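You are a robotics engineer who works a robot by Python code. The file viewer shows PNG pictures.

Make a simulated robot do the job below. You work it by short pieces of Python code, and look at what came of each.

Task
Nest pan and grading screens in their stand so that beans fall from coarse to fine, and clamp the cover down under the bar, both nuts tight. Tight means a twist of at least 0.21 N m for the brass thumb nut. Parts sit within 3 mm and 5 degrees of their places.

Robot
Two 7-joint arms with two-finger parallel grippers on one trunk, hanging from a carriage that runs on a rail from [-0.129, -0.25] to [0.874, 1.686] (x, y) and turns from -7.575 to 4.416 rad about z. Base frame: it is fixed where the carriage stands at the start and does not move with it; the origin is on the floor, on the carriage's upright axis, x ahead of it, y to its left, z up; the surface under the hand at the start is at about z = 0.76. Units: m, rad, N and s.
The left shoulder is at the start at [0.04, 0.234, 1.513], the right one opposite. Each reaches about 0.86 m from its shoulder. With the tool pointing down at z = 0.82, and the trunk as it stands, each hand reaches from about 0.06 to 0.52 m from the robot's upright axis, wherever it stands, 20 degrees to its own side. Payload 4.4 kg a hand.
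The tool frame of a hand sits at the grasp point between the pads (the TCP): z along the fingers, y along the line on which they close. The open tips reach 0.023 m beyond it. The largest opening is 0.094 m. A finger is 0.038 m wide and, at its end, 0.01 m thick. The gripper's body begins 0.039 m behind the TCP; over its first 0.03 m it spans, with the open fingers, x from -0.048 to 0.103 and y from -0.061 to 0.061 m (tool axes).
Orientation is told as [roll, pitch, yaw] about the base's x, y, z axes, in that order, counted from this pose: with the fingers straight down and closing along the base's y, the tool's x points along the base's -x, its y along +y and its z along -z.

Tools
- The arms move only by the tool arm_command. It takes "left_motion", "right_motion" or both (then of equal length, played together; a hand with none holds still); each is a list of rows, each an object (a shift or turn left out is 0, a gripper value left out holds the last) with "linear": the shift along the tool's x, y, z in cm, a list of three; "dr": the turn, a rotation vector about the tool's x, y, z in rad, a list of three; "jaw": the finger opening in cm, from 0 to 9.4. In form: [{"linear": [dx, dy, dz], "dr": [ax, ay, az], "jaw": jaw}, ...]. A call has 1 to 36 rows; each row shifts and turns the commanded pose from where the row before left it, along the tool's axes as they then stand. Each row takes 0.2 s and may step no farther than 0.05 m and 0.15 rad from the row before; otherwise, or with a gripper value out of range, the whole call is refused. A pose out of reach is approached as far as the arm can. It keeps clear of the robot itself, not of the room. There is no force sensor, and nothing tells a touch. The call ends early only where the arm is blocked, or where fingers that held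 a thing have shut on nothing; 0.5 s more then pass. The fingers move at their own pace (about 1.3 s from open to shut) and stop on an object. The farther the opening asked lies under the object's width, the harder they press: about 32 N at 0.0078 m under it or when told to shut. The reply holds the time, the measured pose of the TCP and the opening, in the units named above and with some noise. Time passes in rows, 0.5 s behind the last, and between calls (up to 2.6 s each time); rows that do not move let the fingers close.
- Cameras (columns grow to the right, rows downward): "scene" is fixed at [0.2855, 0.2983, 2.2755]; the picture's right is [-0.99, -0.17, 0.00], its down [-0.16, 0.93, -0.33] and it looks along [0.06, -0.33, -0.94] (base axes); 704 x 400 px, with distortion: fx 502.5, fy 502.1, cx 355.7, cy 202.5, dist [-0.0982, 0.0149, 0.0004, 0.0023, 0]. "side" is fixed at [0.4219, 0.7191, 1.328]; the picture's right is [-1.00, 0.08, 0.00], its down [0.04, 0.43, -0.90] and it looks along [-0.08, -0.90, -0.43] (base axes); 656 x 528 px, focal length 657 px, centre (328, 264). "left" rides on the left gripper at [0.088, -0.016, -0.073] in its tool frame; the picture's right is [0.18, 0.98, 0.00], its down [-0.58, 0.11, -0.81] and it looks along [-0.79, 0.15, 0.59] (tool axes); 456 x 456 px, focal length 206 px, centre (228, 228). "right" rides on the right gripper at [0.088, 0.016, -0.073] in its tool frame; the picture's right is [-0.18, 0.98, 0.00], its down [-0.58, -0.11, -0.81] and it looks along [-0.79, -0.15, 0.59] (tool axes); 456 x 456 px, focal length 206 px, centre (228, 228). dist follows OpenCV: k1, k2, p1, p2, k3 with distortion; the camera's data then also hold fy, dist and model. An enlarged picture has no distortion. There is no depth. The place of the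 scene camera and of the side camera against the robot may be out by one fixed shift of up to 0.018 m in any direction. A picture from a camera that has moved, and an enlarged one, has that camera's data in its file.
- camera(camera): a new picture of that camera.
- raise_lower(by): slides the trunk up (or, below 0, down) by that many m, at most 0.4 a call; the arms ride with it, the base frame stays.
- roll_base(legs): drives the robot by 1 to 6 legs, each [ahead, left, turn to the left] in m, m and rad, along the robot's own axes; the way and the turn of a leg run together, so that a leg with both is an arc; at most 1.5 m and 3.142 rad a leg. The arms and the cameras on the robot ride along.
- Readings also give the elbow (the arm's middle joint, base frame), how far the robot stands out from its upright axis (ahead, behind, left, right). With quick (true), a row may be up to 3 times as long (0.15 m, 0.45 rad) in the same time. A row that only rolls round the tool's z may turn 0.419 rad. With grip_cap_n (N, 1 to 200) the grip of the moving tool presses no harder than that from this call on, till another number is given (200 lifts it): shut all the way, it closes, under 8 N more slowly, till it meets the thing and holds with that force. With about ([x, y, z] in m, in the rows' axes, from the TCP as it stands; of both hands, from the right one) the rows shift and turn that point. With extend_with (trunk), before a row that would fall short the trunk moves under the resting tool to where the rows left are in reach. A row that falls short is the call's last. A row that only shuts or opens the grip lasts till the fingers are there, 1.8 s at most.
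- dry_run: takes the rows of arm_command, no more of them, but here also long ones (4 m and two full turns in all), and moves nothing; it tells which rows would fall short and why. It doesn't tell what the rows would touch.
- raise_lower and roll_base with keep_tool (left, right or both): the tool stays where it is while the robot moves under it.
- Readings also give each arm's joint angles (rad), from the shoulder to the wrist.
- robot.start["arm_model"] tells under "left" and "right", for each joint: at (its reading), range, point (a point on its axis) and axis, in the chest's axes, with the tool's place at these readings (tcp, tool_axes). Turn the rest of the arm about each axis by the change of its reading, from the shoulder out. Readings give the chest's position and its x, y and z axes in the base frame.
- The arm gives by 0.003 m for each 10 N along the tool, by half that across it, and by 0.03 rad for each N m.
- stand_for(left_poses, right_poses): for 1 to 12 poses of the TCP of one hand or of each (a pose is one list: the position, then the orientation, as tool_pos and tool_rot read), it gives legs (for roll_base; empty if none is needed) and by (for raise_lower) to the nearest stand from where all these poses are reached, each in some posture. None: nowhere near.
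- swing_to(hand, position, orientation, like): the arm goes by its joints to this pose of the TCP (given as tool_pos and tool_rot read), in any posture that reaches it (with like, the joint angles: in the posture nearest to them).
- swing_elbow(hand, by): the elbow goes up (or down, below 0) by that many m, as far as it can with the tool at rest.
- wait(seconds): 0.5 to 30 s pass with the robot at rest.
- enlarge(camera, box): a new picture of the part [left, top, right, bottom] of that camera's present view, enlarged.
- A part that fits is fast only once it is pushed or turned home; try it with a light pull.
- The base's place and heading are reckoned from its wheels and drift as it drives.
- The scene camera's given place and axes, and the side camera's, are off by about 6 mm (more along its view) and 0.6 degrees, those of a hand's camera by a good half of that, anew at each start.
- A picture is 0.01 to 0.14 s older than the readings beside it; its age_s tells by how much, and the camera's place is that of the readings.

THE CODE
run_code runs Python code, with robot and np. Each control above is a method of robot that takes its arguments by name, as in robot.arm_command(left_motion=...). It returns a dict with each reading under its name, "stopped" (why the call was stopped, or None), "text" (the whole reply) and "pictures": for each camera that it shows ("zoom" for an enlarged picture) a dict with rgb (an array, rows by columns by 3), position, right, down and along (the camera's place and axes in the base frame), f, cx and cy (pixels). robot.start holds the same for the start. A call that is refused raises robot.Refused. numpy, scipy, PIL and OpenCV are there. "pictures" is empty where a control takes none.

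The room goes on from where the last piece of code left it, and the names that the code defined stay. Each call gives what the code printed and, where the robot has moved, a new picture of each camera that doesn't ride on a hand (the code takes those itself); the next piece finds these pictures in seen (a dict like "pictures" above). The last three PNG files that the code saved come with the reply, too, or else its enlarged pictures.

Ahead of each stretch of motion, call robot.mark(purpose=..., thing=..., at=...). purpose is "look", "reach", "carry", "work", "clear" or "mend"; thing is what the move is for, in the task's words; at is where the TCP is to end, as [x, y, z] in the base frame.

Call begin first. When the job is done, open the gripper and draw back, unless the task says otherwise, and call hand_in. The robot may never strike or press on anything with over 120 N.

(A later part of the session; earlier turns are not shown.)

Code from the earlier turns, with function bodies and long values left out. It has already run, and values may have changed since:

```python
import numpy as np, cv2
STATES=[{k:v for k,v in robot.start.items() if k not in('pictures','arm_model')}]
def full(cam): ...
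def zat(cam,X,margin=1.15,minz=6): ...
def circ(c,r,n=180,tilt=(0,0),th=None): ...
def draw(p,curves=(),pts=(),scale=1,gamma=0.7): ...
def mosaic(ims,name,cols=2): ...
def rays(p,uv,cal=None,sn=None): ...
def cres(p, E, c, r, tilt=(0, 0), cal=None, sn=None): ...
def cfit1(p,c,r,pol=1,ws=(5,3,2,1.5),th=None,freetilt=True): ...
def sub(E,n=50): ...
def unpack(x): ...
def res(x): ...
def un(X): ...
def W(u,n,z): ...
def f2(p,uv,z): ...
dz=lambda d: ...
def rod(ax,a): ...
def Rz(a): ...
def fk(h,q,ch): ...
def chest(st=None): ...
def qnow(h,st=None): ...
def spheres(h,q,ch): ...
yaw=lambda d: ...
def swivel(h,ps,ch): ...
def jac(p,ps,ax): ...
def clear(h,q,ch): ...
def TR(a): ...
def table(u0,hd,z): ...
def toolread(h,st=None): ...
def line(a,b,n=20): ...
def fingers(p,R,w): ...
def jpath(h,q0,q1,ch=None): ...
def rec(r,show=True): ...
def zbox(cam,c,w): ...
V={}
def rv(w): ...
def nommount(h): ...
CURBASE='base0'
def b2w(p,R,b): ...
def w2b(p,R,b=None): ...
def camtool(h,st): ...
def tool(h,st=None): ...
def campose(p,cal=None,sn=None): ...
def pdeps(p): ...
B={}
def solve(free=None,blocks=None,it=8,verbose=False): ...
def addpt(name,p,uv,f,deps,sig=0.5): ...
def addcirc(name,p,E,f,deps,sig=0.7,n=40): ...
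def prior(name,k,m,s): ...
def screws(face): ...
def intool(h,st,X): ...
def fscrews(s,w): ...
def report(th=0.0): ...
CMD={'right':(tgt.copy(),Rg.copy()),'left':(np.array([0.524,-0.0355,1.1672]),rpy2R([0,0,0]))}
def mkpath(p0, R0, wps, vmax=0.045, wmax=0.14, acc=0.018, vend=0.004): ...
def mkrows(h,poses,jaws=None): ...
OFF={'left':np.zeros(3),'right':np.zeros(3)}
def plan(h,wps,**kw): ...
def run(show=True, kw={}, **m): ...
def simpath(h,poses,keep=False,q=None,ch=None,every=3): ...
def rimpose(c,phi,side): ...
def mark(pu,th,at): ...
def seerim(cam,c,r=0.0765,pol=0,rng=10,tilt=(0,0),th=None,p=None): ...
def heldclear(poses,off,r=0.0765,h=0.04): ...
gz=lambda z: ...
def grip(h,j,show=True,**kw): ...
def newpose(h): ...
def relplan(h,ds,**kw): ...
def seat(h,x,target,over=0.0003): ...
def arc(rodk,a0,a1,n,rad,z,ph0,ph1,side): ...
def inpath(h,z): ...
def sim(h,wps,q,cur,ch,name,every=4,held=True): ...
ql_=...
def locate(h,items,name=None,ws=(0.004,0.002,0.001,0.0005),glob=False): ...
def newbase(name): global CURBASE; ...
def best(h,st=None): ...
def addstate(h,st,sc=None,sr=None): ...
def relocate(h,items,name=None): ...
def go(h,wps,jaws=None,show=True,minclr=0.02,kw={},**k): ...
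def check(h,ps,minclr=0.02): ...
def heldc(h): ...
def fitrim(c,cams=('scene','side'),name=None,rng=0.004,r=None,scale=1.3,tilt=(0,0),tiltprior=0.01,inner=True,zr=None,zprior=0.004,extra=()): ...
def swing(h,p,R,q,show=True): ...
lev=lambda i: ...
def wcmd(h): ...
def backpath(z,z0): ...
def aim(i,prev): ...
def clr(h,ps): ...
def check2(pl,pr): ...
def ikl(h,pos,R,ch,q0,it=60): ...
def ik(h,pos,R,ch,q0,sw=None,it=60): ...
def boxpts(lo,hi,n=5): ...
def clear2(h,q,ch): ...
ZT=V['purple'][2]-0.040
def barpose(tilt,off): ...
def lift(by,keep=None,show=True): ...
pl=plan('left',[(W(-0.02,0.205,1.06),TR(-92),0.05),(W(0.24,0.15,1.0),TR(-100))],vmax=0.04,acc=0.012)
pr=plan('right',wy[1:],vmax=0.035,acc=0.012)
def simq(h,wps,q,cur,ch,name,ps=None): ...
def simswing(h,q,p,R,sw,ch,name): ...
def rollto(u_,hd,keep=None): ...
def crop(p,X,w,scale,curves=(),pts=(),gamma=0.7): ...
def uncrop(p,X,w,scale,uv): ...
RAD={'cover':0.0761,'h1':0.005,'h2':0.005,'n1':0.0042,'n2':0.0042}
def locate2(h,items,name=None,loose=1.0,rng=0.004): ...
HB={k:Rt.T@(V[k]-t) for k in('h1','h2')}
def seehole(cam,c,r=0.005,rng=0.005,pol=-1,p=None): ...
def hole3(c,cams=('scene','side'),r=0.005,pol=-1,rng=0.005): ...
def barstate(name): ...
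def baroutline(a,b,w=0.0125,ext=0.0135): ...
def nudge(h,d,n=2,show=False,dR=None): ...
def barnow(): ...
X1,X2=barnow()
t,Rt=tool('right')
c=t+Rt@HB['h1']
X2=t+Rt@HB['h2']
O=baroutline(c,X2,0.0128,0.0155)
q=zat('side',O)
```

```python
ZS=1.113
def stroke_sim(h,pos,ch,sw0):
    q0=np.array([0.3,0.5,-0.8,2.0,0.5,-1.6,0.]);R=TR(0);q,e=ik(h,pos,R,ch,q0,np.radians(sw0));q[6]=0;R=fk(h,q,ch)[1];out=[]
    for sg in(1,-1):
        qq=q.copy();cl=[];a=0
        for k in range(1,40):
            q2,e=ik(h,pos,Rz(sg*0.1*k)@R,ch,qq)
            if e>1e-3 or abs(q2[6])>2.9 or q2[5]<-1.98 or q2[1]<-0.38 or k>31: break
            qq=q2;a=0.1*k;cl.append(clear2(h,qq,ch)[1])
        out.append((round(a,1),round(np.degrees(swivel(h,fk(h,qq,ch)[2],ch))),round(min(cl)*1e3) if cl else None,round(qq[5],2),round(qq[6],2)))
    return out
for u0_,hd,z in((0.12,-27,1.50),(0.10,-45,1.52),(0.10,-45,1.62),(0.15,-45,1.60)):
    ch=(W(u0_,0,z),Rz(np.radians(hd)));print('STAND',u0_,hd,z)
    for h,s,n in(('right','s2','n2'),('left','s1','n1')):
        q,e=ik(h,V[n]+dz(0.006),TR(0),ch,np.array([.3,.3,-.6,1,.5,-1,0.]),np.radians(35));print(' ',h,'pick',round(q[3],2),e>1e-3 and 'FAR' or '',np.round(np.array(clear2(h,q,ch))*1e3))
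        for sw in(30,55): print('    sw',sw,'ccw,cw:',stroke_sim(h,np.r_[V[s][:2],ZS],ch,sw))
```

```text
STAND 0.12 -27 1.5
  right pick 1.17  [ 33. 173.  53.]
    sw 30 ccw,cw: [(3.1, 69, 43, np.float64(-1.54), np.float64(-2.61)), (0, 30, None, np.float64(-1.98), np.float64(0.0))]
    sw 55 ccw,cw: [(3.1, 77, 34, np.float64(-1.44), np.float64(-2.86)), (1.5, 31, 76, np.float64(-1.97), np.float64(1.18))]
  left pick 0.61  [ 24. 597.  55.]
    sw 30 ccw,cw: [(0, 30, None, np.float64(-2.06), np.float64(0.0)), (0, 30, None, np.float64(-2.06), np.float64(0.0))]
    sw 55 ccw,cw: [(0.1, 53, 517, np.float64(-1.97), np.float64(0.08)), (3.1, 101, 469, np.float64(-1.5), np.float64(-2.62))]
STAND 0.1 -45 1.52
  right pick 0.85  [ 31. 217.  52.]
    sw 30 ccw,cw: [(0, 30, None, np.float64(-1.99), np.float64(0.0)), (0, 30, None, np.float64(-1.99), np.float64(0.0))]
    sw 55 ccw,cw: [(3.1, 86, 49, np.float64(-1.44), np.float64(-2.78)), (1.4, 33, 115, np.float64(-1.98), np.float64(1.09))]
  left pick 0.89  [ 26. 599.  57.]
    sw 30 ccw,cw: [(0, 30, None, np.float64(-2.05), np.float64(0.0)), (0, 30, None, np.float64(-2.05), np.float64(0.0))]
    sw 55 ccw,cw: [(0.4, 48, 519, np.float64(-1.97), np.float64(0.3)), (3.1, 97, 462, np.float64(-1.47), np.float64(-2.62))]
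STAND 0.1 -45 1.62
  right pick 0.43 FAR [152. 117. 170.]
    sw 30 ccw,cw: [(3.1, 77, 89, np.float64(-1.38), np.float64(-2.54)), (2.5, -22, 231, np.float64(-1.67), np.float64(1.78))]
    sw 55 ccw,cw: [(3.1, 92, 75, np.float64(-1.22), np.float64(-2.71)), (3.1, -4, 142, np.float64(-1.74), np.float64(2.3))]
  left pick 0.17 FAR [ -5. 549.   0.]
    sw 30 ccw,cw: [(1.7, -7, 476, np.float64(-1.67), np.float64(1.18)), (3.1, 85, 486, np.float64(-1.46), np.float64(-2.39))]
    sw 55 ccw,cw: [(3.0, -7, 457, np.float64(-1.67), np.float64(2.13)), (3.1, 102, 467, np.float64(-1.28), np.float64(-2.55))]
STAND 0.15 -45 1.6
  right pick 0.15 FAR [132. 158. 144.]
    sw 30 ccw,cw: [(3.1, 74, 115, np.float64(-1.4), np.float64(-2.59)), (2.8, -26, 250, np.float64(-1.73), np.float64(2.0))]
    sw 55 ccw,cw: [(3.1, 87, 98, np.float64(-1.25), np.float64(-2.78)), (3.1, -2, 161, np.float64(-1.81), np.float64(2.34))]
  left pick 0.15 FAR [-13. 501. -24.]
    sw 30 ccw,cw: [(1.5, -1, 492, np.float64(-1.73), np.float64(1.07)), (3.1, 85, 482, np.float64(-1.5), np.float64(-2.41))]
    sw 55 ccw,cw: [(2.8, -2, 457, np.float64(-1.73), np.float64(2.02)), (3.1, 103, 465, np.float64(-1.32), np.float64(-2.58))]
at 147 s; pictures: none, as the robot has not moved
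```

```python
for u0_,hd,z in((0.15,-45,1.50),(0.13,-35,1.49),(0.13,-50,1.50),(0.13,-50,1.58)):
    ch=(W(u0_,0,z),Rz(np.radians(hd)));print('STAND',u0_,hd,z)
    for h,s,n in(('right','s2','n2'),('left','s1','n1')):
        o=[]
        for sw in(35,60,85):
            q,e=ik(h,V[n]+dz(0.006),TR(0),ch,np.array([.3,.3,-.6,1,.5,-1,0.]),np.radians(sw));o.append((sw,float(round(q[3],2)),e>1e-3 and 'FAR' or '',np.round(np.array(clear2(h,q,ch))*1e3).tolist()))
        print(' ',h,'pick',o)
        for sw in(75,90,105,120): print('    sw',sw,'ccw,cw:',[tuple(map(lambda v:None if v is None else float(v),t)) for t in stroke_sim(h,np.r_[V[s][:2],ZS],ch,sw)])
```

```text
STAND 0.15 -45 1.5
  right pick [(35, 0.9, '', [30.0, 220.0, 51.0]), (60, 0.9, '', [32.0, 199.0, 53.0]), (85, 0.9, '', [35.0, 177.0, 54.0])]
    sw 75 ccw,cw: [(3.0, 93.0, 69.0, -1.31, -2.85), (3.1, 42.0, 86.0, -1.92, 2.74)]
    sw 90 ccw,cw: [(3.0, 107.0, 69.0, -1.13, -2.88), (3.0, 70.0, 70.0, -1.61, 2.84)]
    sw 105 ccw,cw: [(3.0, 124.0, 69.0, -0.88, -2.88), (3.0, 88.0, 69.0, -1.38, 2.88)]
    sw 120 ccw,cw: [(3.0, 137.0, 81.0, -0.68, -2.89), (3.0, 102.0, 69.0, -1.2, 2.88)]
  left pick [(35, 0.9, '', [26.0, 599.0, 57.0]), (60, 0.9, '', [29.0, 603.0, 60.0]), (85, 0.9, '', [32.0, 606.0, 64.0])]
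    sw 75 ccw,cw: [(1.5, 52.0, 520.0, -1.98, 1.21), (3.1, 111.0, 457.0, -1.32, -2.8)]
    sw 90 ccw,cw: [(2.7, 51.0, 472.0, -1.98, 2.26), (3.1, 122.0, 457.0, -1.16, -2.87)]
    sw 105 ccw,cw: [(3.1, 67.0, 461.0, -1.84, 2.75), (3.0, 134.0, 457.0, -1.0, -2.82)]
    sw 120 ccw,cw: [(3.1, 88.0, 464.0, -1.62, 2.86), (3.0, 147.0, 457.0, -0.81, -2.86)]
STAND 0.13 -35 1.49
  right pick [(35, 1.13, '', [32.0, 195.0, 52.0]), (60, 1.13, '', [36.0, 149.0, 55.0]), (85, 1.13, '', [40.0, 129.0, 58.0])]
    sw 75 ccw,cw: [(3.0, 89.0, 41.0, -1.35, -2.88), (3.1, 47.0, 52.0, -1.88, 2.8)]
    sw 90 ccw,cw: [(3.0, 103.0, 41.0, -1.15, -2.9), (3.0, 76.0, 41.0, -1.52, 2.88)]
    sw 105 ccw,cw: [(3.0, 126.0, 44.0, -0.82, -2.83), (3.0, 92.0, 41.0, -1.31, 2.89)]
    sw 120 ccw,cw: [(2.9, 129.0, 63.0, -0.77, -2.82), (3.0, 102.0, 42.0, -1.17, 2.85)]
  left pick [(35, 0.84, '', [25.0, 598.0, 56.0]), (60, 0.84, '', [27.0, 601.0, 58.0]), (85, 0.84, '', [30.0, 604.0, 61.0])]
    sw 75 ccw,cw: [(1.2, 56.0, 520.0, -1.97, 0.97), (3.1, 112.0, 458.0, -1.34, -2.8)]
    sw 90 ccw,cw: [(2.3, 57.0, 489.0, -1.97, 1.94), (3.1, 122.0, 457.0, -1.2, -2.88)]
    sw 105 ccw,cw: [(3.1, 65.0, 458.0, -1.89, 2.74), (3.0, 132.0, 457.0, -1.06, -2.85)]
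    sw 120 ccw,cw: [(3.1, 88.0, 460.0, -1.65, 2.87), (3.0, 143.0, 457.0, -0.9, -2.89)]
STAND 0.13 -50 1.5
  right pick [(35, 0.85, '', [30.0, 220.0, 51.0]), (60, 0.85, '', [32.0, 201.0, 52.0]), (85, 0.85, '', [35.0, 179.0, 54.0])]
    sw 75 ccw,cw: [(3.0, 97.0, 66.0, -1.31, -2.83), (3.0, 38.0, 87.0, -1.97, 2.58)]
    sw 90 ccw,cw: [(3.0, 110.0, 66.0, -1.14, -2.87), (3.1, 64.0, 69.0, -1.73, 2.87)]
    sw 105 ccw,cw: [(3.0, 125.0, 66.0, -0.92, -2.89), (3.0, 85.0, 66.0, -1.47, 2.86)]
    sw 120 ccw,cw: [(3.0, 141.0, 75.0, -0.68, -2.89), (3.0, 101.0, 66.0, -1.26, 2.88)]
  left pick [(35, 1.03, '', [27.0, 600.0, 58.0]), (60, 1.03, '', [30.0, 604.0, 61.0]), (85, 1.03, '', [33.0, 608.0, 64.0])]
    sw 75 ccw,cw: [(1.5, 53.0, 519.0, -1.97, 1.22), (3.1, 109.0, 457.0, -1.32, -2.79)]
    sw 90 ccw,cw: [(2.8, 52.0, 471.0, -1.98, 2.36), (3.1, 122.0, 457.0, -1.14, -2.84)]
    sw 105 ccw,cw: [(3.1, 70.0, 464.0, -1.81, 2.76), (3.1, 137.0, 457.0, -0.93, -2.87)]
    sw 120 ccw,cw: [(3.1, 88.0, 468.0, -1.6, 2.84), (3.1, 155.0, 457.0, -0.67, -2.85)]
STAND 0.13 -50 1.58
  right pick [(35, 0.15, 'FAR', [113.0, 163.0, 128.0]), (60, 0.35, 'FAR', [127.0, 145.0, 144.0]), (85, 0.31, 'FAR', [65.0, 186.0, 88.0])]
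    sw 75 ccw,cw: [(3.1, 103.0, 87.0, -1.14, -2.85), (3.1, 31.0, 110.0, -1.81, 2.58)]
    sw 90 ccw,cw: [(3.1, 117.0, 87.0, -0.96, -2.89), (3.1, 56.0, 90.0, -1.64, 2.77)]
    sw 105 ccw,cw: [(3.1, 134.0, 87.0, -0.75, -2.9), (3.1, 77.0, 87.0, -1.44, 2.86)]
    sw 120 ccw,cw: [(3.0, 145.0, 92.0, -0.6, -2.83), (3.1, 93.0, 87.0, -1.26, 2.89)]
  left pick [(35, 0.21, 'FAR', [69.0, 627.0, 93.0]), (60, 0.15, 'FAR', [39.0, 610.0, 69.0]), (85, 0.15, 'FAR', [44.0, 602.0, 74.0])]
    sw 75 ccw,cw: [(3.1, 19.0, 457.0, -1.88, 2.31), (3.1, 116.0, 457.0, -1.18, -2.69)]
    sw 90 ccw,cw: [(3.1, 41.0, 458.0, -1.84, 2.49), (3.1, 130.0, 457.0, -1.0, -2.73)]
    sw 105 ccw,cw: [(3.1, 62.0, 461.0, -1.72, 2.63), (3.1, 146.0, 457.0, -0.78, -2.73)]
    sw 120 ccw,cw: [(3.1, 80.0, 465.0, -1.57, 2.71), (3.1, 157.0, 457.0, -0.64, -2.77)]
at 147 s; pictures: none, as the robot has not moved
```

```python
tp,tR=wcmd('right');NZ=ZT+0.023+0.005
n1p=np.r_[V['n1'][:2],NZ];n2p=np.r_[V['n2'][:2],NZ];aR,aL=163.1,-6.6
def strokes(h,q,cur,ch,amt):
    ps=[(cur[0],Rz(-amt*s)@cur[1]) for s in np.linspace(0,1,20)[1:]];return simq(h,None,q,cur,ch,'stroke',ps=ps)
for u0_,hd in((0.14,-38),):
    q,cur=simq('right',[(tp+dz(0.035),tR,0.015),(W(-0.085,0.27,1.135),TR(100))],qnow('right'),CMD['right'],chest(),'up')
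    chs=[(W(u0_*s,0,1.548),Rz(np.radians(-7.6+(hd+7.6)*s))) for s in np.linspace(0,1,15)]
    q,cur=simq('right',None,q,cur,chs,'roll',ps=[cur]*15);ch=chs[-1];chl=(ch[0]-dz(0.058),ch[1])
    wr=[(W(-0.17,0.225,1.125),TR(115),0.05),(W(-0.265,0.245,1.04),TR(140),0.07),(n2p+dz(0.12),TR(aR))]
    q,cur=simq('right',wr,q,cur,ch,'to nut2');cur=(cur[0]-dz(0.058),cur[1])
    q,cur=simq('right',[(n2p,TR(aR))],q,cur,chl,'nut2')
    for aw in(225,):
        q2,c2=simq('right',[(n2p+W(-0.015,-0.01,0.24),TR(aR+10),0.05),(n2p+W(0,0,0.36),TR(aw-20),0.045),(V['s2']+dz(0.035),TR(aw))],q,cur,chl,'in');strokes('right',q2,c2,chl,5.6)
    q=qnow('left');cur=fk('left',q,ch)[:2];print(un(cur[0]))
    q,cur=simq('left',[(n1p+dz(0.12),TR(aL))],q,cur,ch,'to nut1');cur=(cur[0]-dz(0.058),cur[1])
    q,cur=simq('left',[(n1p,TR(aL))],q,cur,chl,'nut1')
    for sw in(None,70,90,105):
        if sw: q,e=ik('left',*cur,chl,q,np.radians(sw))
        q2,c2=simq('left',[(n1p+W(0.015,0.005,0.24),TR(aL+10),0.05),(n1p+W(0,0,0.36),TR(35),0.045),(V['s1']+dz(0.035),TR(55))],q,cur,chl,'in');strokes('left',q2,c2,chl,5.6)
```

```text
up         6 rod/wall/stack [36. 31. 26.] sw 65 68 68  j4 [2.2  2.39] j6min -1.75 q [ 0.17  0.76 -1.04  2.39  0.52 -1.75 -0.16]
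  roll       15 rod/wall/stack [106.  60.  68.] sw 68 70 70  j4 [2.21 2.39] j6min -1.75 q [ 0.42  0.75 -1.1   2.21  0.71 -1.68 -0.72]
  to nut2    15 rod/wall/stack [40. 38. 56.] sw 71 81 81  j4 [1.39 2.26] j6min -1.66 q [ 0.43  0.8  -1.34  1.39  0.82 -0.87 -2.25]
  nut2       5 rod/wall/stack [ 38. 105.  56.] sw 80 81 80  j4 [1.1  1.37] j6min -0.86 q [ 0.41  0.66 -1.36  1.1   0.87 -0.74 -2.37]
  in         18 rod/wall/stack [39. 14. 56.] sw 80 84 82  j4 [1.14 2.19] j6min -1.46 q [ 0.85  0.96 -1.34  2.1   1.04 -1.46 -2.98]
  stroke     19 rod/wall/stack [52. 54. 56.] sw 37 81 37  j4 [2.1 2.1] j6min -2.01 q [ 0.19  0.52 -0.39  2.1   0.62 -2.01  2.12]
[0.3473 0.1269 1.0296]
  to nut1    15 rod/wall/stack [ 24. 596.  57.] sw 9 52 9  j4 [1.22 2.24] j6min -1.48 q [ 0.04 -0.18 -0.29  1.22 -0.17 -1.31  0.41]
  nut1       5 rod/wall/stack [ 24. 596.  54.] sw 9 10 10  j4 [0.89 1.19] j6min -1.29 q [ 0.14 -0.19 -0.28  0.89 -0.16 -1.08  0.45]
  in         18 rod/wall/stack [ 25. 466.  46.] sw -11 10 0 FAR j4 [0.94 2.01] j6min -2.01 q [-0.01 -0.4  -0.51  1.88 -0.4  -2.01  1.5 ]
  stroke     19 rod/wall/stack [ 33. 460.  36.] sw 0 69 69 FAR j4 [1.86 1.88] j6min -2.01 q [ 0.71  0.18 -1.28  1.88  0.77 -1.86 -3.  ]
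  in         18 rod/wall/stack [ 30. 465.  56.] sw 51 70 54  j4 [0.94 2.01] j6min -2.01 q [ 0.52  0.1  -1.07  1.88  0.56 -2.01  2.4 ]
  stroke     19 rod/wall/stack [ 52. 460.  56.] sw 59 121 121  j4 [1.88 1.88] j6min -1.96 q [ 1.39  0.13 -2.    1.88  1.24 -1.2  -2.6 ]
  in         18 rod/wall/stack [ 32. 465.  56.] sw 67 90 67  j4 [0.94 2.01] j6min -1.89 q [ 0.68  0.17 -1.25  1.88  0.74 -1.89  2.57]
  stroke     19 rod/wall/stack [ 52. 460.  56.] sw 71 128 128  j4 [1.88 1.88] j6min -1.84 q [ 1.47  0.09 -2.08  1.88  1.29 -1.11 -2.57]
  in         18 rod/wall/stack [ 34. 465.  56.] sw 85 105 85  j4 [0.94 2.01] j6min -1.69 q [ 0.91  0.21 -1.49  1.88  0.94 -1.69  2.75]
  stroke     19 rod/wall/stack [ 52. 460.  56.] sw 88 137 137  j4 [1.88 1.88] j6min -1.65 q [ 1.57  0.03 -2.19  1.88  1.35 -0.98 -2.53]
at 147 s; pictures: none, as the robot has not moved
```

```python
for u0_,hd in((0.18,-38),):
    q,cur=simq('right',[(tp+dz(0.035),tR,0.015),(W(-0.10,0.235,1.125),TR(105))],qnow('right'),CMD['right'],chest(),'up')
    chs=[(W(u0_*s,0,1.548),Rz(np.radians(-7.6+(hd+7.6)*s))) for s in np.linspace(0,1,15)]
    q,cur=simq('right',None,q,cur,chs,'roll',ps=[cur]*15);ch=chs[-1];chl=(ch[0]-dz(0.058),ch[1]);qa=q
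    for sw in(95,105):
        q,cur=simswing('right',qa,n2p+dz(0.12),TR(aR),sw,ch,'to nut2');cur=(cur[0]-dz(0.058),cur[1])
        q,cur=simq('right',[(n2p,TR(aR))],q,cur,chl,'nut2')
        q2,c2=simq('right',[(n2p+W(-0.005,-0.005,0.24),TR(aR+10),0.05),(n2p+W(0.01,0.005,0.36),TR(200),0.045),(V['s2']+dz(0.035),TR(215))],q,cur,chl,'in');strokes('right',q2,c2,chl,5.76)
    q=qnow('left');cur=fk('left',q,ch)[:2]
    q,cur=simswing('left',q,n1p+dz(0.12),TR(aL),102,ch,'to nut1');cur=(cur[0]-dz(0.058),cur[1])
    q,cur=simq('left',[(n1p,TR(aL))],q,cur,chl,'nut1')
    q2,c2=simq('left',[(n1p+W(0.015,0.005,0.24),TR(aL+10),0.05),(n1p+W(0,0,0.36),TR(40),0.045),(V['s1']+dz(0.035),TR(62))],q,cur,chl,'in');strokes('left',q2,c2,chl,5.76)
    print([un(fk('left',qnow('left'),c)[2][3]) for c in chs[::7]])
```

```text
up         7 rod/wall/stack [36. 31. 27.] sw 65 71 71  j4 [2.2  2.43] j6min -1.71 q [ 0.1   0.8  -1.1   2.43  0.43 -1.71 -0.21]
  roll       15 rod/wall/stack [110.  44.  58.] sw 71 74 74  j4 [2.27 2.43] j6min -1.71 q [ 0.35  0.95 -1.09  2.27  0.71 -1.52 -0.85]
  to nut2    swing [  8. 106. -11.] zmin 0.908 [ 0.66  0.85 -1.7   1.33  0.99 -0.69 -2.23] 
  nut2       5 rod/wall/stack [ 38. 131.  56.] sw 95 96 96  j4 [1.03 1.3 ] j6min -0.68 q [ 0.59  0.69 -1.71  1.03  1.11 -0.57 -2.38]
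  in         18 rod/wall/stack [38. 47. 56.] sw 92 96 93  j4 [1.07 2.14] j6min -1.27 q [ 1.12  1.05 -1.66  2.07  1.13 -1.27 -2.84]
  stroke     19 rod/wall/stack [52. 74. 56.] sw 71 92 71  j4 [2.07 2.07] j6min -1.57 q [ 0.57  0.97 -0.96  2.07  0.99 -1.57  2.75]
  to nut2    swing [  5. 106. -17.] zmin 0.908 [ 0.81  0.82 -1.95  1.33  1.04 -0.59 -2.12] 
  nut2       5 rod/wall/stack [ 39. 131.  57.] sw 105 107 107  j4 [1.03 1.3 ] j6min -0.58 q [ 0.71  0.67 -1.95  1.03  1.21 -0.47 -2.3 ]
  in         18 rod/wall/stack [40. 48. 56.] sw 97 107 101  j4 [1.07 2.14] j6min -1.15 q [ 1.35  1.02 -1.94  2.07  1.17 -1.15 -2.78]
  stroke     19 rod/wall/stack [52. 74. 56.] sw 82 100 82  j4 [2.07 2.07] j6min -1.42 q [ 0.83  1.04 -1.31  2.07  1.07 -1.42  2.85]
  to nut1    swing [ 35. 608.  65.] zmin 0.898 [ 0.72  0.14 -1.77  1.12  0.83 -1.01  1.36] 
  nut1       5 rod/wall/stack [ 32. 606.  64.] sw 102 102 102  j4 [0.74 1.09] j6min -0.99 q [ 0.63  0.   -1.76  0.74  0.89 -0.83  1.18]
  in         18 rod/wall/stack [ 33. 461.  56.] sw 79 102 79  j4 [0.81 1.93] j6min -1.75 q [ 0.86  0.1  -1.42  1.77  0.88 -1.75  2.82]
  stroke     19 rod/wall/stack [ 52. 459.  56.] sw 83 132 132  j4 [1.77 1.77] j6min -1.7 q [ 1.5  -0.03 -2.11  1.77  1.38 -1.06 -2.62]
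[array([ 0.4061, -0.2601,  1.2951]), array([ 0.5501, -0.1445,  1.2951]), array([ 0.6619, -0.0189,  1.2951])]
at 147 s; pictures: none, as the robot has not moved
```

```python
mark('clear','bar',W(-0.10,0.235,1.125))
grip('right',4.6,show=False)
go('right',[(tp+dz(0.035),tR,0.015),(W(-0.10,0.235,1.125),TR(105))],show=False)
mark('reach','brass thumb nut (right)',n2p)
rollto(0.175,-38,'right')
ch=chest();chl=(ch[0]-dz(0.058),ch[1])
wr=[(W(-0.255,0.225,1.07),TR(135),0.08),(n2p+dz(0.12),TR(aR))]
q,cur=simq('right',wr,qnow('right'),CMD['right'],ch,'to nut2');cur=(cur[0]-dz(0.058),cur[1])
q,cur=simq('right',[(n2p,TR(aR))],q,cur,chl,'nut2')
q2,c2=simq('right',[(n2p+W(-0.005,-0.005,0.24),TR(aR+10),0.05),(n2p+W(0.01,0.005,0.36),TR(200),0.045),(V['s2']+dz(0.035),TR(215))],q,cur,chl,'in');strokes('right',q2,c2,chl,5.76)
q=zat('side',baroutline(V['s1']-dz(0.015),V['s2']-dz(0.015)));q_=zat('scene',baroutline(V['s1']-dz(0.015),V['s2']-dz(0.015)))
cv=[circ(V['s1'],0.003,12),circ(V['s2'],0.003,12)]
mosaic([draw(q,cv,scale=1.6),draw(q_,cv,scale=1.6)],'a45')
```

```text
["right joints allow a turn about the tool's z of: [3.84, -3.84]"]
check right 7 rows; rod/wall [36. 31.] every row is in reach
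["right joints allow a turn about the tool's z of: [3.665, -3.84]"]
st 68 t 154.3 stopped None chest [0.0808, 0.1569, 1.5482] [0.0801, 0.1572, -0.667]
  l [0.2879, 0.2834, 1.0299] [0.0, -0.004, -2.098] w 0.0248 q [-0.613  0.73  -0.642  2.255  0.096 -1.34  -0.529] sw 53 clr [353. 866.]
  r [0.1638, -0.1944, 1.1253] [0.005, 0.001, 1.356] w 0.046 q [ 0.354  0.932 -1.1    2.265  0.712 -1.538 -0.845] sw 74 clr [110. 106.]
  to nut2    14 rod/wall/stack [38. 64. 43.] sw 75 81 80  j4 [1.34 2.26] j6min -1.52 q [ 0.43  0.83 -1.31  1.34  0.89 -0.84 -2.36]
  nut2       5 rod/wall/stack [ 36. 133.  55.] sw 79 80 79  j4 [1.03 1.31] j6min -0.82 q [ 0.42  0.68 -1.33  1.03  0.96 -0.71 -2.51]
  in         18 rod/wall/stack [36. 47. 55.] sw 79 84 81  j4 [1.08 2.14] j6min -1.43 q [ 0.81  1.02 -1.28  2.07  1.06 -1.43 -2.91]
  stroke     19 rod/wall/stack [52. 77. 56.] sw 36 80 36  j4 [2.07 2.07] j6min -1.98 q [ 0.17  0.57 -0.32  2.07  0.65 -1.98  2.38]
at 154 s; pictures: scene, side
```

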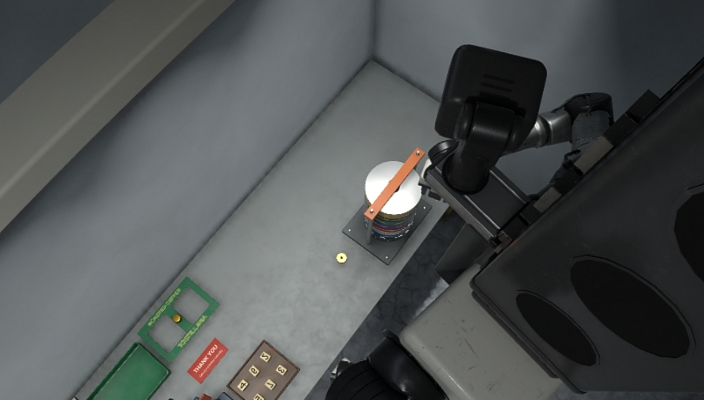

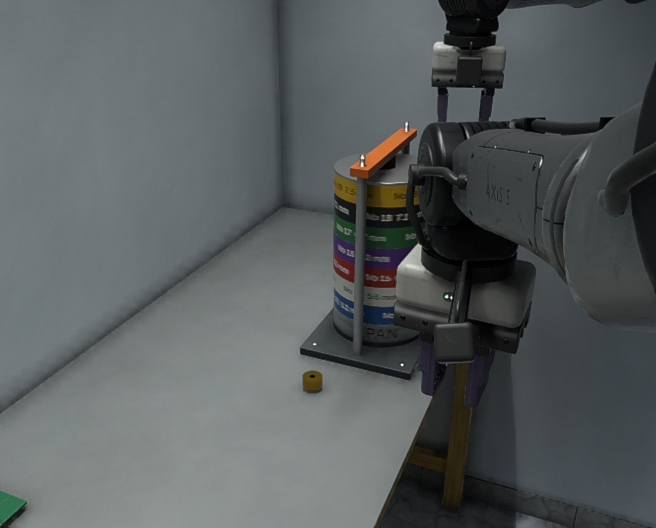

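View /workdir/runs/start0/a45.png

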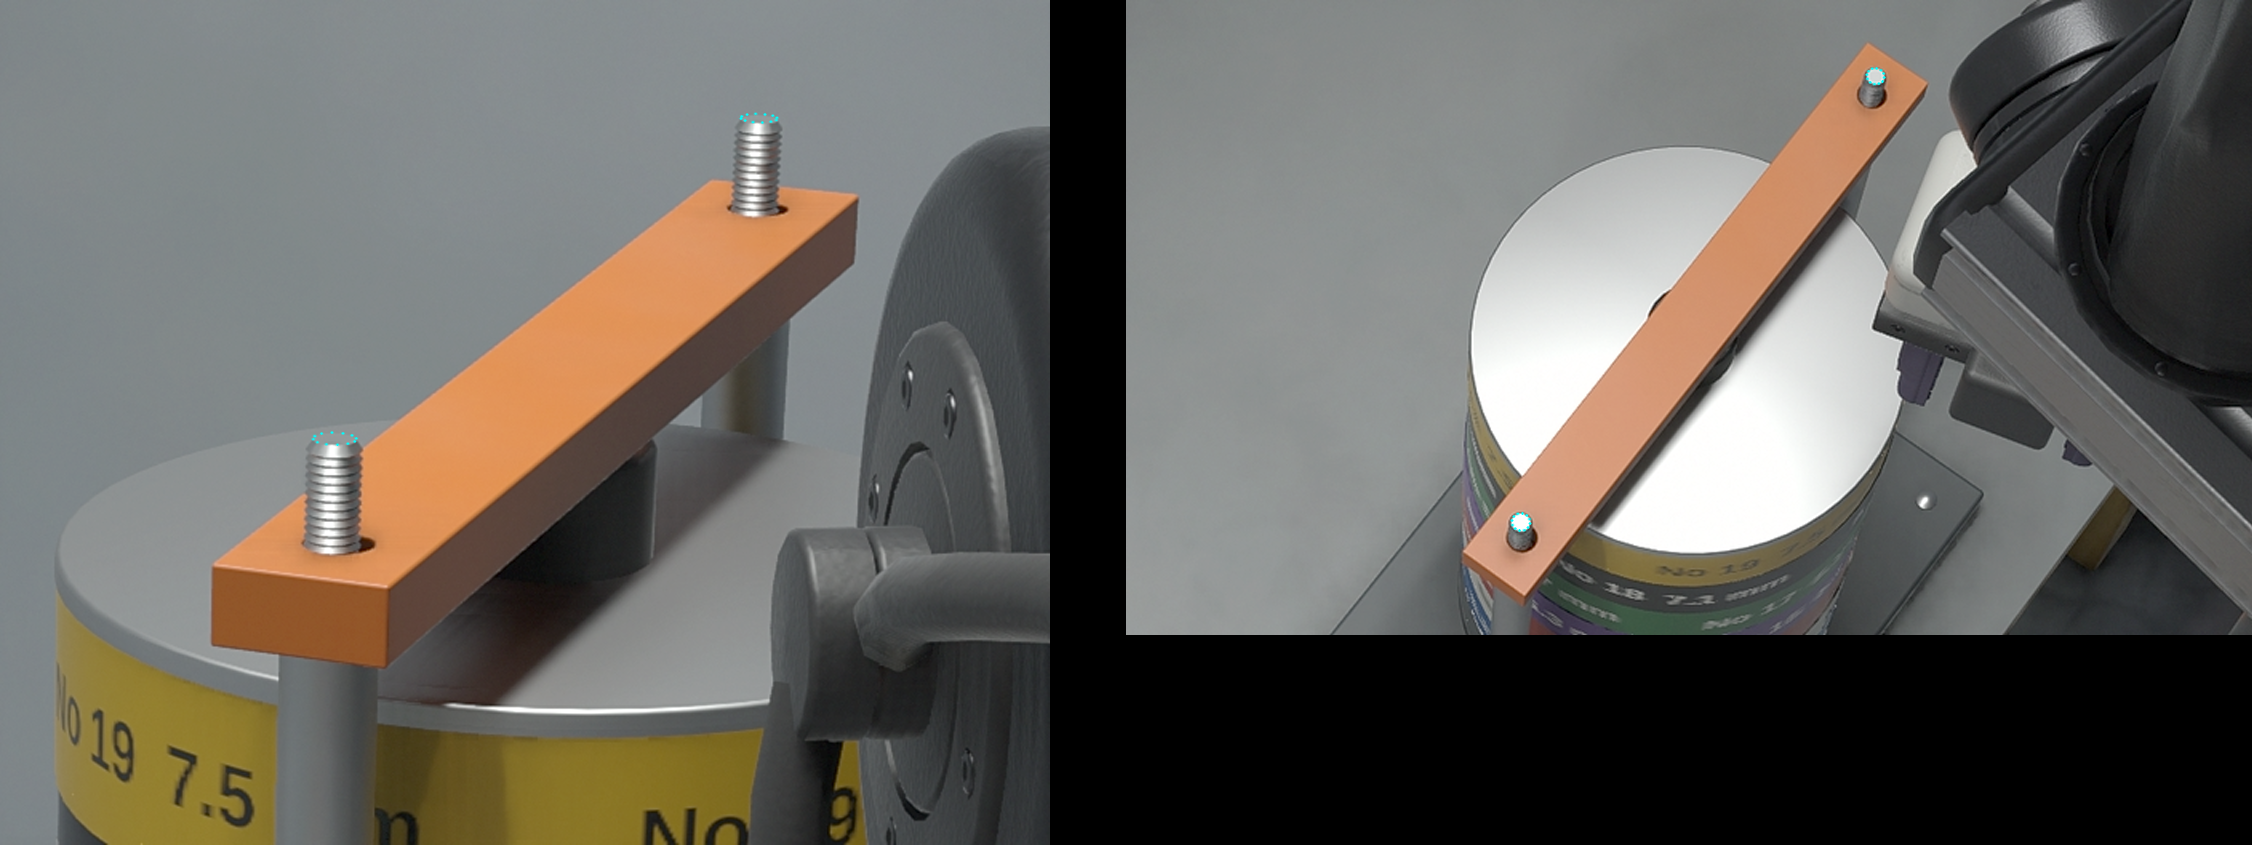

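```python
x,pp=fitrim(gz(1.0425),r=0.0761,inner=False,zr=0.001);V['cover@']=x[:3].copy();RAD['cover@']=0.0761
st=newpose('right');t,R=tool('right')
q=zat('side',intool('right',st,screws(-1)));GS=q
cv=[circ(V['cover@'],0.0761),circ(V['s1'],0.003,12),circ(V['s2'],0.003,12),circ(V['n2'],0.015,24),circ(V['n1'],0.015,24),circ(V['riv2'],0.004,8),circ(V['riv3'],0.004,8)]
mosaic([draw(q,[intool('right',st,screws(-1))],scale=1.7),draw(full('right'),cv,scale=2)],'a46')
```

```text
rim [ 0.268  -0.2155  1.0425] -guess(u,n,z) mm [0.81 0.29 0.01] tilt u,n deg [-0.09 -0.2 ] [('scene', 80, 0.27), ('side', 121, 0.23)]
at 154 s; pictures: none, as the robot has not moved
```

View /workdir/runs/start0/a46.png

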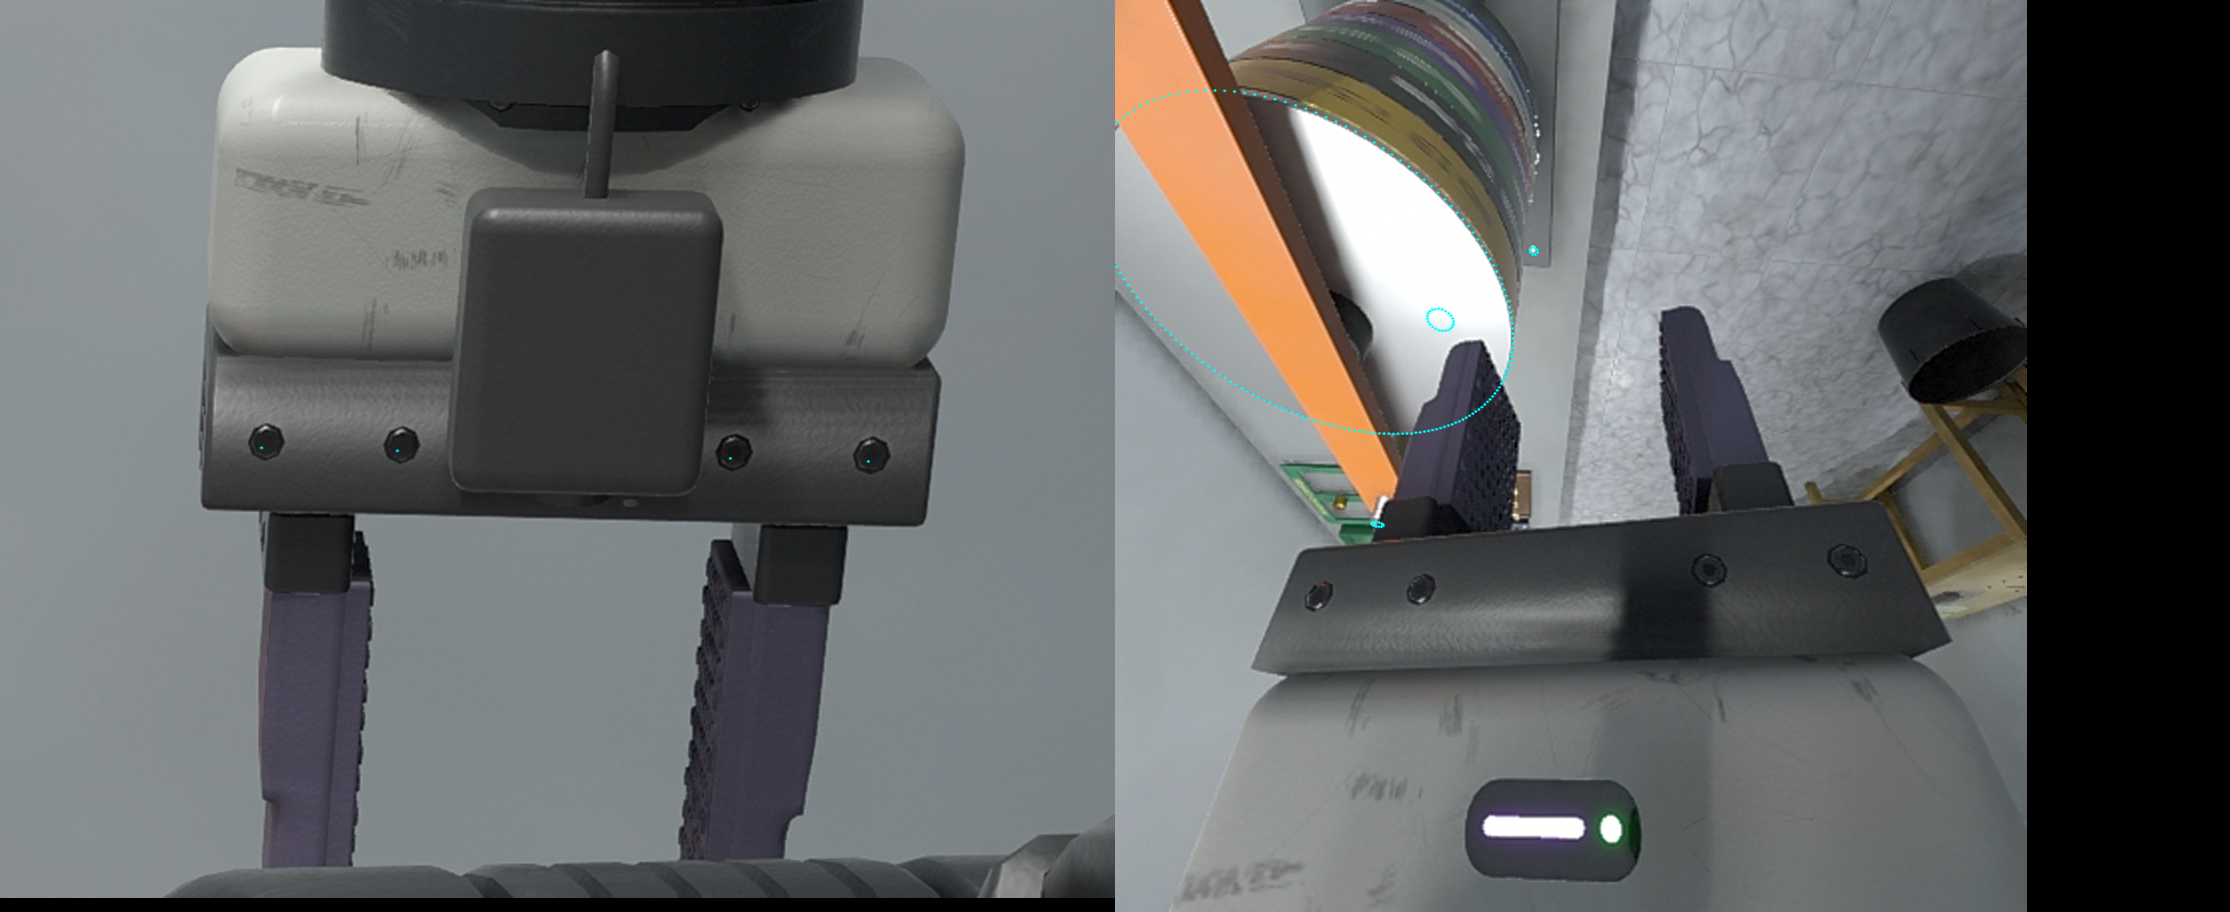

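```python
addpt('scr_side68',GS,(np.array([(265.5,441.5),(400.5,444.5),(734,452),(871.5,455)])+.5)/1.7-.5,lambda st=st:intool('right',st,screws(-1)),['scr',('T','right',st)],0.5)
locate2('right',['cover@'],loose=0.2) if False else None
solve([CURBASE,('T','right',st)]);print(V[CURBASE],B['scr_side68'][0]())
V[CURBASE]=V['base50'].copy();solve([('T','right',st)])
mark('reach','both brass thumb nuts',n2p)
tl,Rl=wcmd('left')
pr=plan('right',[(W(-0.20,0.22,1.11),TR(125),0.06),(W(-0.265,0.235,1.04),TR(140))],vmax=0.04,acc=0.014)
pl=plan('left',[(W(0.29,0.24,1.0),TR(-75))],vmax=0.03,acc=0.008)
check2(pl,pr);run(left=(pl,[4.6]),right=(pr,None),show=False)
qr_,_=simswing('right',qnow('right'),*w2b(n2p+dz(0.115),TR(aR)),96,chest(),'r');ql_,_=simswing('left',qnow('left'),*w2b(n1p+dz(0.115),TR(aL)),102,chest(),'l')
for h,q1 in(('right',qr_),('left',ql_)): assert np.min([clear2(h,a,chest()) for a in np.linspace(qnow(h),q1,15)])>0.025
swing('right',n2p+dz(0.115),TR(aR),qr_,show=False);swing('left',n1p+dz(0.115),TR(aL),ql_,show=False)
lift(-0.058)
for h in CMD: newpose(h)
mosaic([draw(full(h),cv+[circ(V['n1'],0.0042,12),circ(V['n2'],0.0042,12)],scale=2) for h in('left','right')],'a47')
```

```text
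[-0.0005 -0.0021 -0.0023] [ 0.0018 -0.0301  0.6468  0.0326 -0.5477  0.02   -0.0827  0.1448]
Traceback (most recent call last):
  File "code73", line 5, in <module>
    V[CURBASE]=V['base50'].copy();solve([('T','right',st)])
               ~^^^^^^^^^^
KeyError: 'base50'
at 154 s; pictures: none, as the robot has not moved
```

```python
print([k for k in V if isinstance(k,str) and k.startswith('base')],CURBASE)
V[CURBASE]=V['base51'].copy();solve([('T','right',st)])
mark('reach','both brass thumb nuts',n2p)
pr=plan('right',[(W(-0.20,0.22,1.11),TR(125),0.06),(W(-0.265,0.235,1.04),TR(140))],vmax=0.04,acc=0.014)
pl=plan('left',[(W(0.29,0.24,1.0),TR(-75))],vmax=0.03,acc=0.008)
check2(pl,pr);run(left=(pl,[4.6]),right=(pr,None),show=False)
qr_,_=simswing('right',qnow('right'),*w2b(n2p+dz(0.115),TR(aR)),96,chest(),'r');ql_,_=simswing('left',qnow('left'),*w2b(n1p+dz(0.115),TR(aL)),102,chest(),'l')
for h,q1 in(('right',qr_),('left',ql_)): assert np.min([clear2(h,a,chest()) for a in np.linspace(qnow(h),q1,15)])>0.025
swing('right',n2p+dz(0.115),TR(aR),qr_,show=False);swing('left',n1p+dz(0.115),TR(aL),ql_,show=False)
lift(-0.058)
for h in CMD: newpose(h)
mosaic([draw(full(h),cv+[circ(V['n1'],0.0042,12),circ(V['n2'],0.0042,12)],scale=2) for h in('left','right')],'a47')
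```

```text
['base0', 'base1', 'base51', 'base69'] base69
every row is in reach [0.2182 0.769 ] [0.0819 0.061 ] min hand distance 0.5073150793353735
["left joints allow a turn about the tool's z of: [4.014, -1.745]", "right joints allow a turn about the tool's z of: [6.283, -1.222]"]
  r          swing [41. 64. 60.] zmin 0.903 [ 0.67  0.83 -1.72  1.32  0.99 -0.68 -2.21] 
  l          swing [ 25. 600.  48.] zmin 0.903 [ 0.71  0.15 -1.77  1.11  0.83 -0.99  1.35] 
st 72 t 162.2 stopped None chest [0.0815, 0.1561, 1.4908] [0.0801, 0.1572, -0.667]
  l [0.3862, -0.0643, 0.8459] [0.002, 0.003, -0.597] w 0.0464 q [ 0.677  0.15  -1.702  1.105  0.792 -1.021  1.314] sw 98 clr [ 34. 607.]
  r [0.1336, -0.3535, 0.8454] [-0.001, 0.001, 2.371] w 0.046 q [ 0.656  0.834 -1.705  1.318  0.986 -0.681 -2.222] sw 95 clr [ 41. 127.]
right best-cmd [-0.  -0.6  1. ]
left best-cmd [-0.2 -1.   0.7]
at 162 s; pictures: scene, side, a47.png
```

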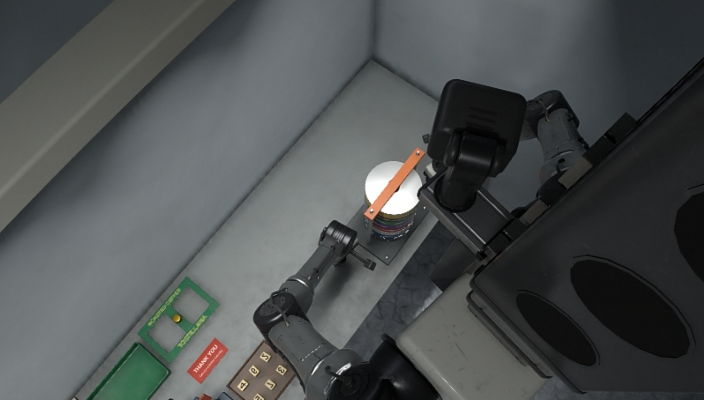

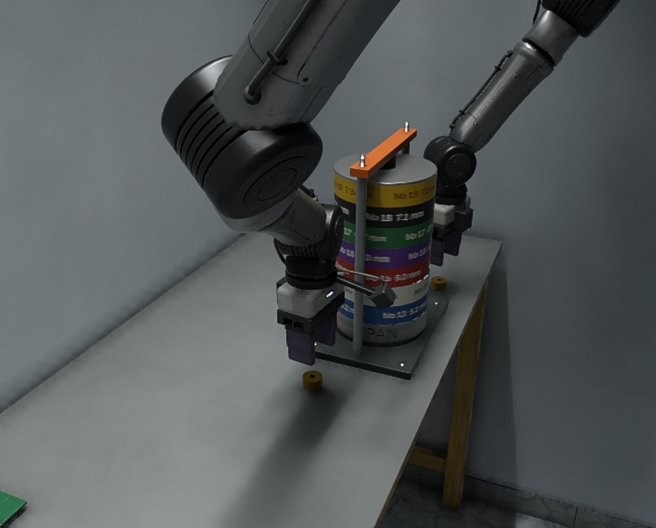

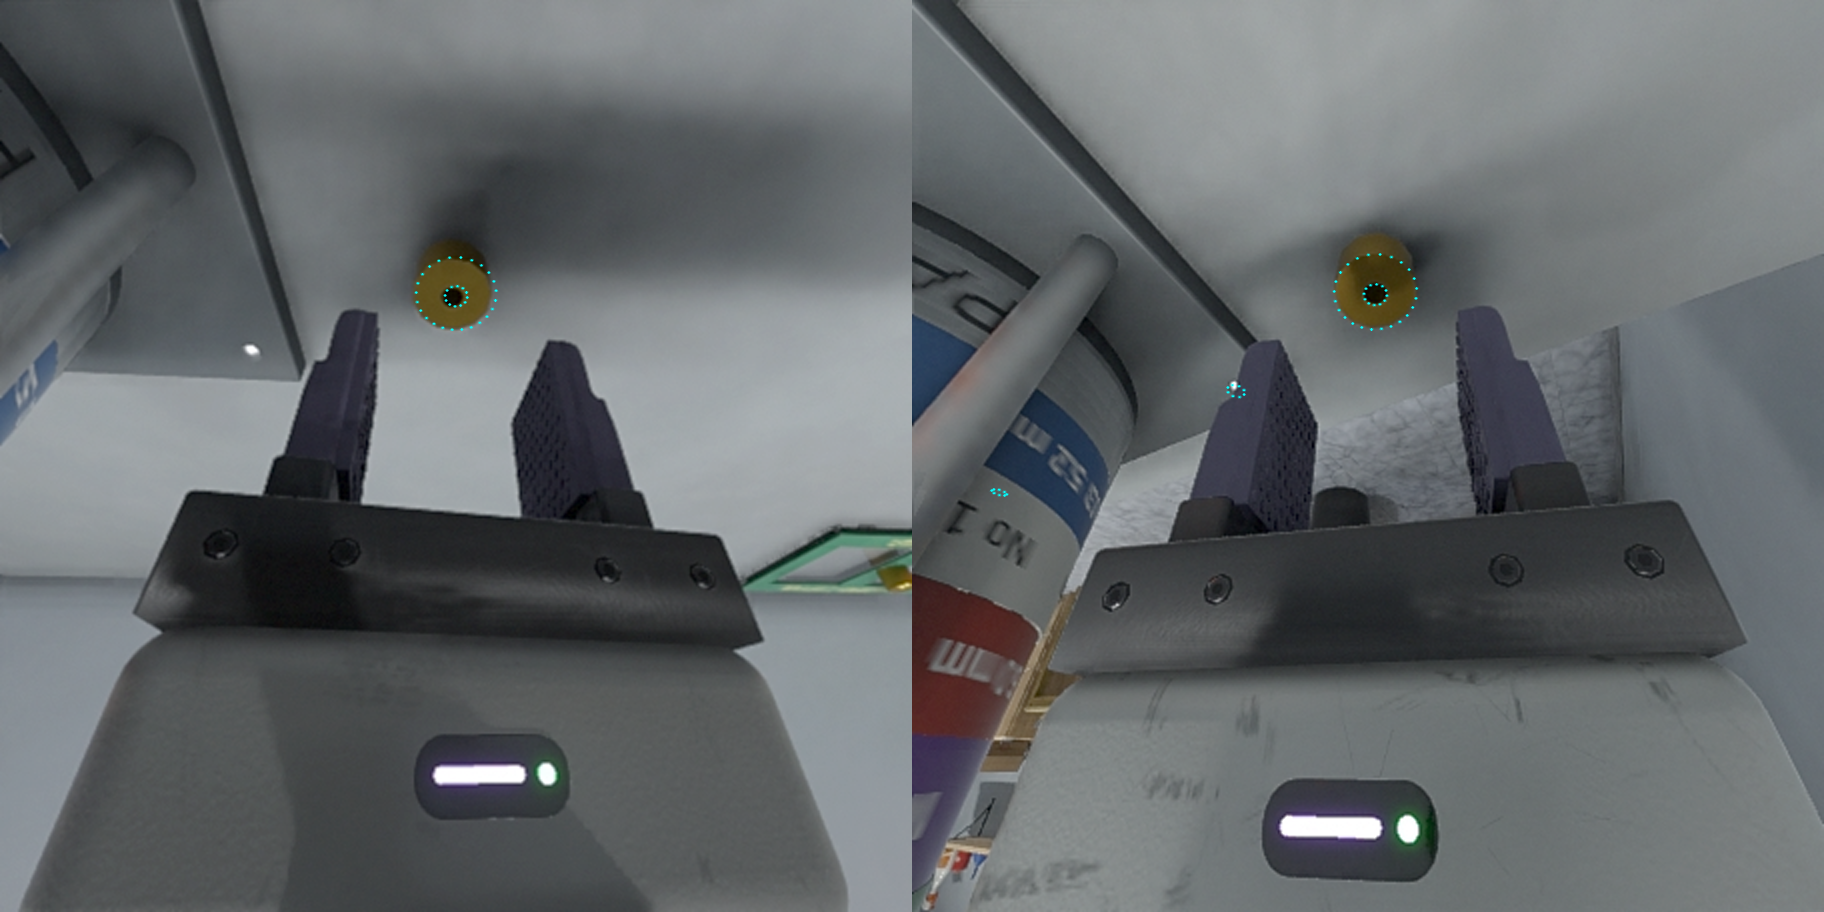

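```python
locate2('left',['n1']);locate2('right',['n2']);st=len(STATES)-1;solve([CURBASE,('T','left',st),('T','right',st),('T','right',68)]);print(V[CURBASE])
for h in CMD: OFF[h]=(b2w(*CMD[h],CURBASE)[0]-tool(h)[0])*0.6;print(h,OFF[h])
pl=plan('left',[(n1p+dz(0.03),TR(aL),0.01),(n1p,TR(aL))],vmax=0.016,acc=0.008,vend=0.002);pr=plan('right',[(n2p+dz(0.03),TR(aR),0.01),(n2p,TR(aR))],vmax=0.016,acc=0.008,vend=0.002)
check2(pl,pr);run(left=(pl,None),right=(pr,None))
def nutintool(h,zt,name=None,guess=(0,0),rng=0.003):
    # centre of the nut's hole (top face) in the tool frame, for a given height zt of that face in the tool frame
    newpose(h);t,R=tool(h);c=t+R@[guess[0],guess[1],zt];p=zat(h,circ(c,0.017));p,uv,s=seehole(h,c,0.0042,rng,-1,p=p);o,d=rays(p,uv);o=R.T@(o-t);d=R.T@d[0]
    x=o+d*(zt-o[2])/d[2];return x,draw(p,[circ(t+R@x,0.0042,16),circ(t+R@x,0.015,48)],scale=1.6)
ims=[]
for h,n in(('left','n1'),('right','n2')):
    newpose(h);x,im=nutintool(h,tool(h)[0][2]-V[n][2]);ims.append(im);print(h,x*1e3,'expected',tool(h)[1].T@(V[n]-tool(h)[0])*1e3)
mosaic(ims,'a48')
```

```text
left true [ 0.3874 -0.0637  0.8448] base [ 0.0001 -0.0003  0.0007] true-cmd [ 0.43 -0.12  0.04] sd [0.23 0.13 0.38 1.19 1.19 1.43] [('n1', 40, 0.19)]
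right true [ 0.1331 -0.3528  0.8447] base [-0.0001  0.0001  0.0003] true-cmd [-0.58 -0.39 -0.1 ] sd [0.16 0.2  0.37 1.19 1.19 1.43] [('n2', 40, 0.22)]
[ 0.0002  0.0008 -0.0012]
right [0.0003 0.0005 0.0002]
left [-0.0002  0.0003 -0.    ]
every row is in reach [0.0313 0.6058] [0.0375 0.13  ] min hand distance 0.3837430941798914
st 73 t 163.8 stopped None chest [0.0816, 0.1563, 1.4908] [0.0801, 0.1572, -0.667]
  l [0.3847, -0.0649, 0.7866] [0.002, 0.003, -0.597] w 0.0464 q [ 0.597  0.014 -1.681  0.756  0.829 -0.86   1.152] sw 97 clr [ 30. 604.]
  r [0.1353, -0.3541, 0.7887] [-0.001, 0.0, 2.371] w 0.046 q [ 0.592  0.684 -1.703  1.025  1.11  -0.569 -2.384] sw 96 clr [ 37. 169.]
  rows 6 left read-cmd mm [-1.9 -0.8 -1.1] mrad [ 3.3  1.4 -5. ]
  rows 6 right read-cmd mm [ 0.9 -0.8  0.8] mrad [ 0.7 -0.7  1.1]
["left joints allow a turn about the tool's z of: [4.363, -2.269]", "right joints allow a turn about the tool's z of: [6.283, -0.698]"]
left [-0.1908  0.2256  8.2255] expected [-0.704   1.5361  8.2242]
right [-0.6874 -0.1113  8.9393] expected [-0.9377  0.841   8.9369]
at 164 s; pictures: scene, side, a48.png
```

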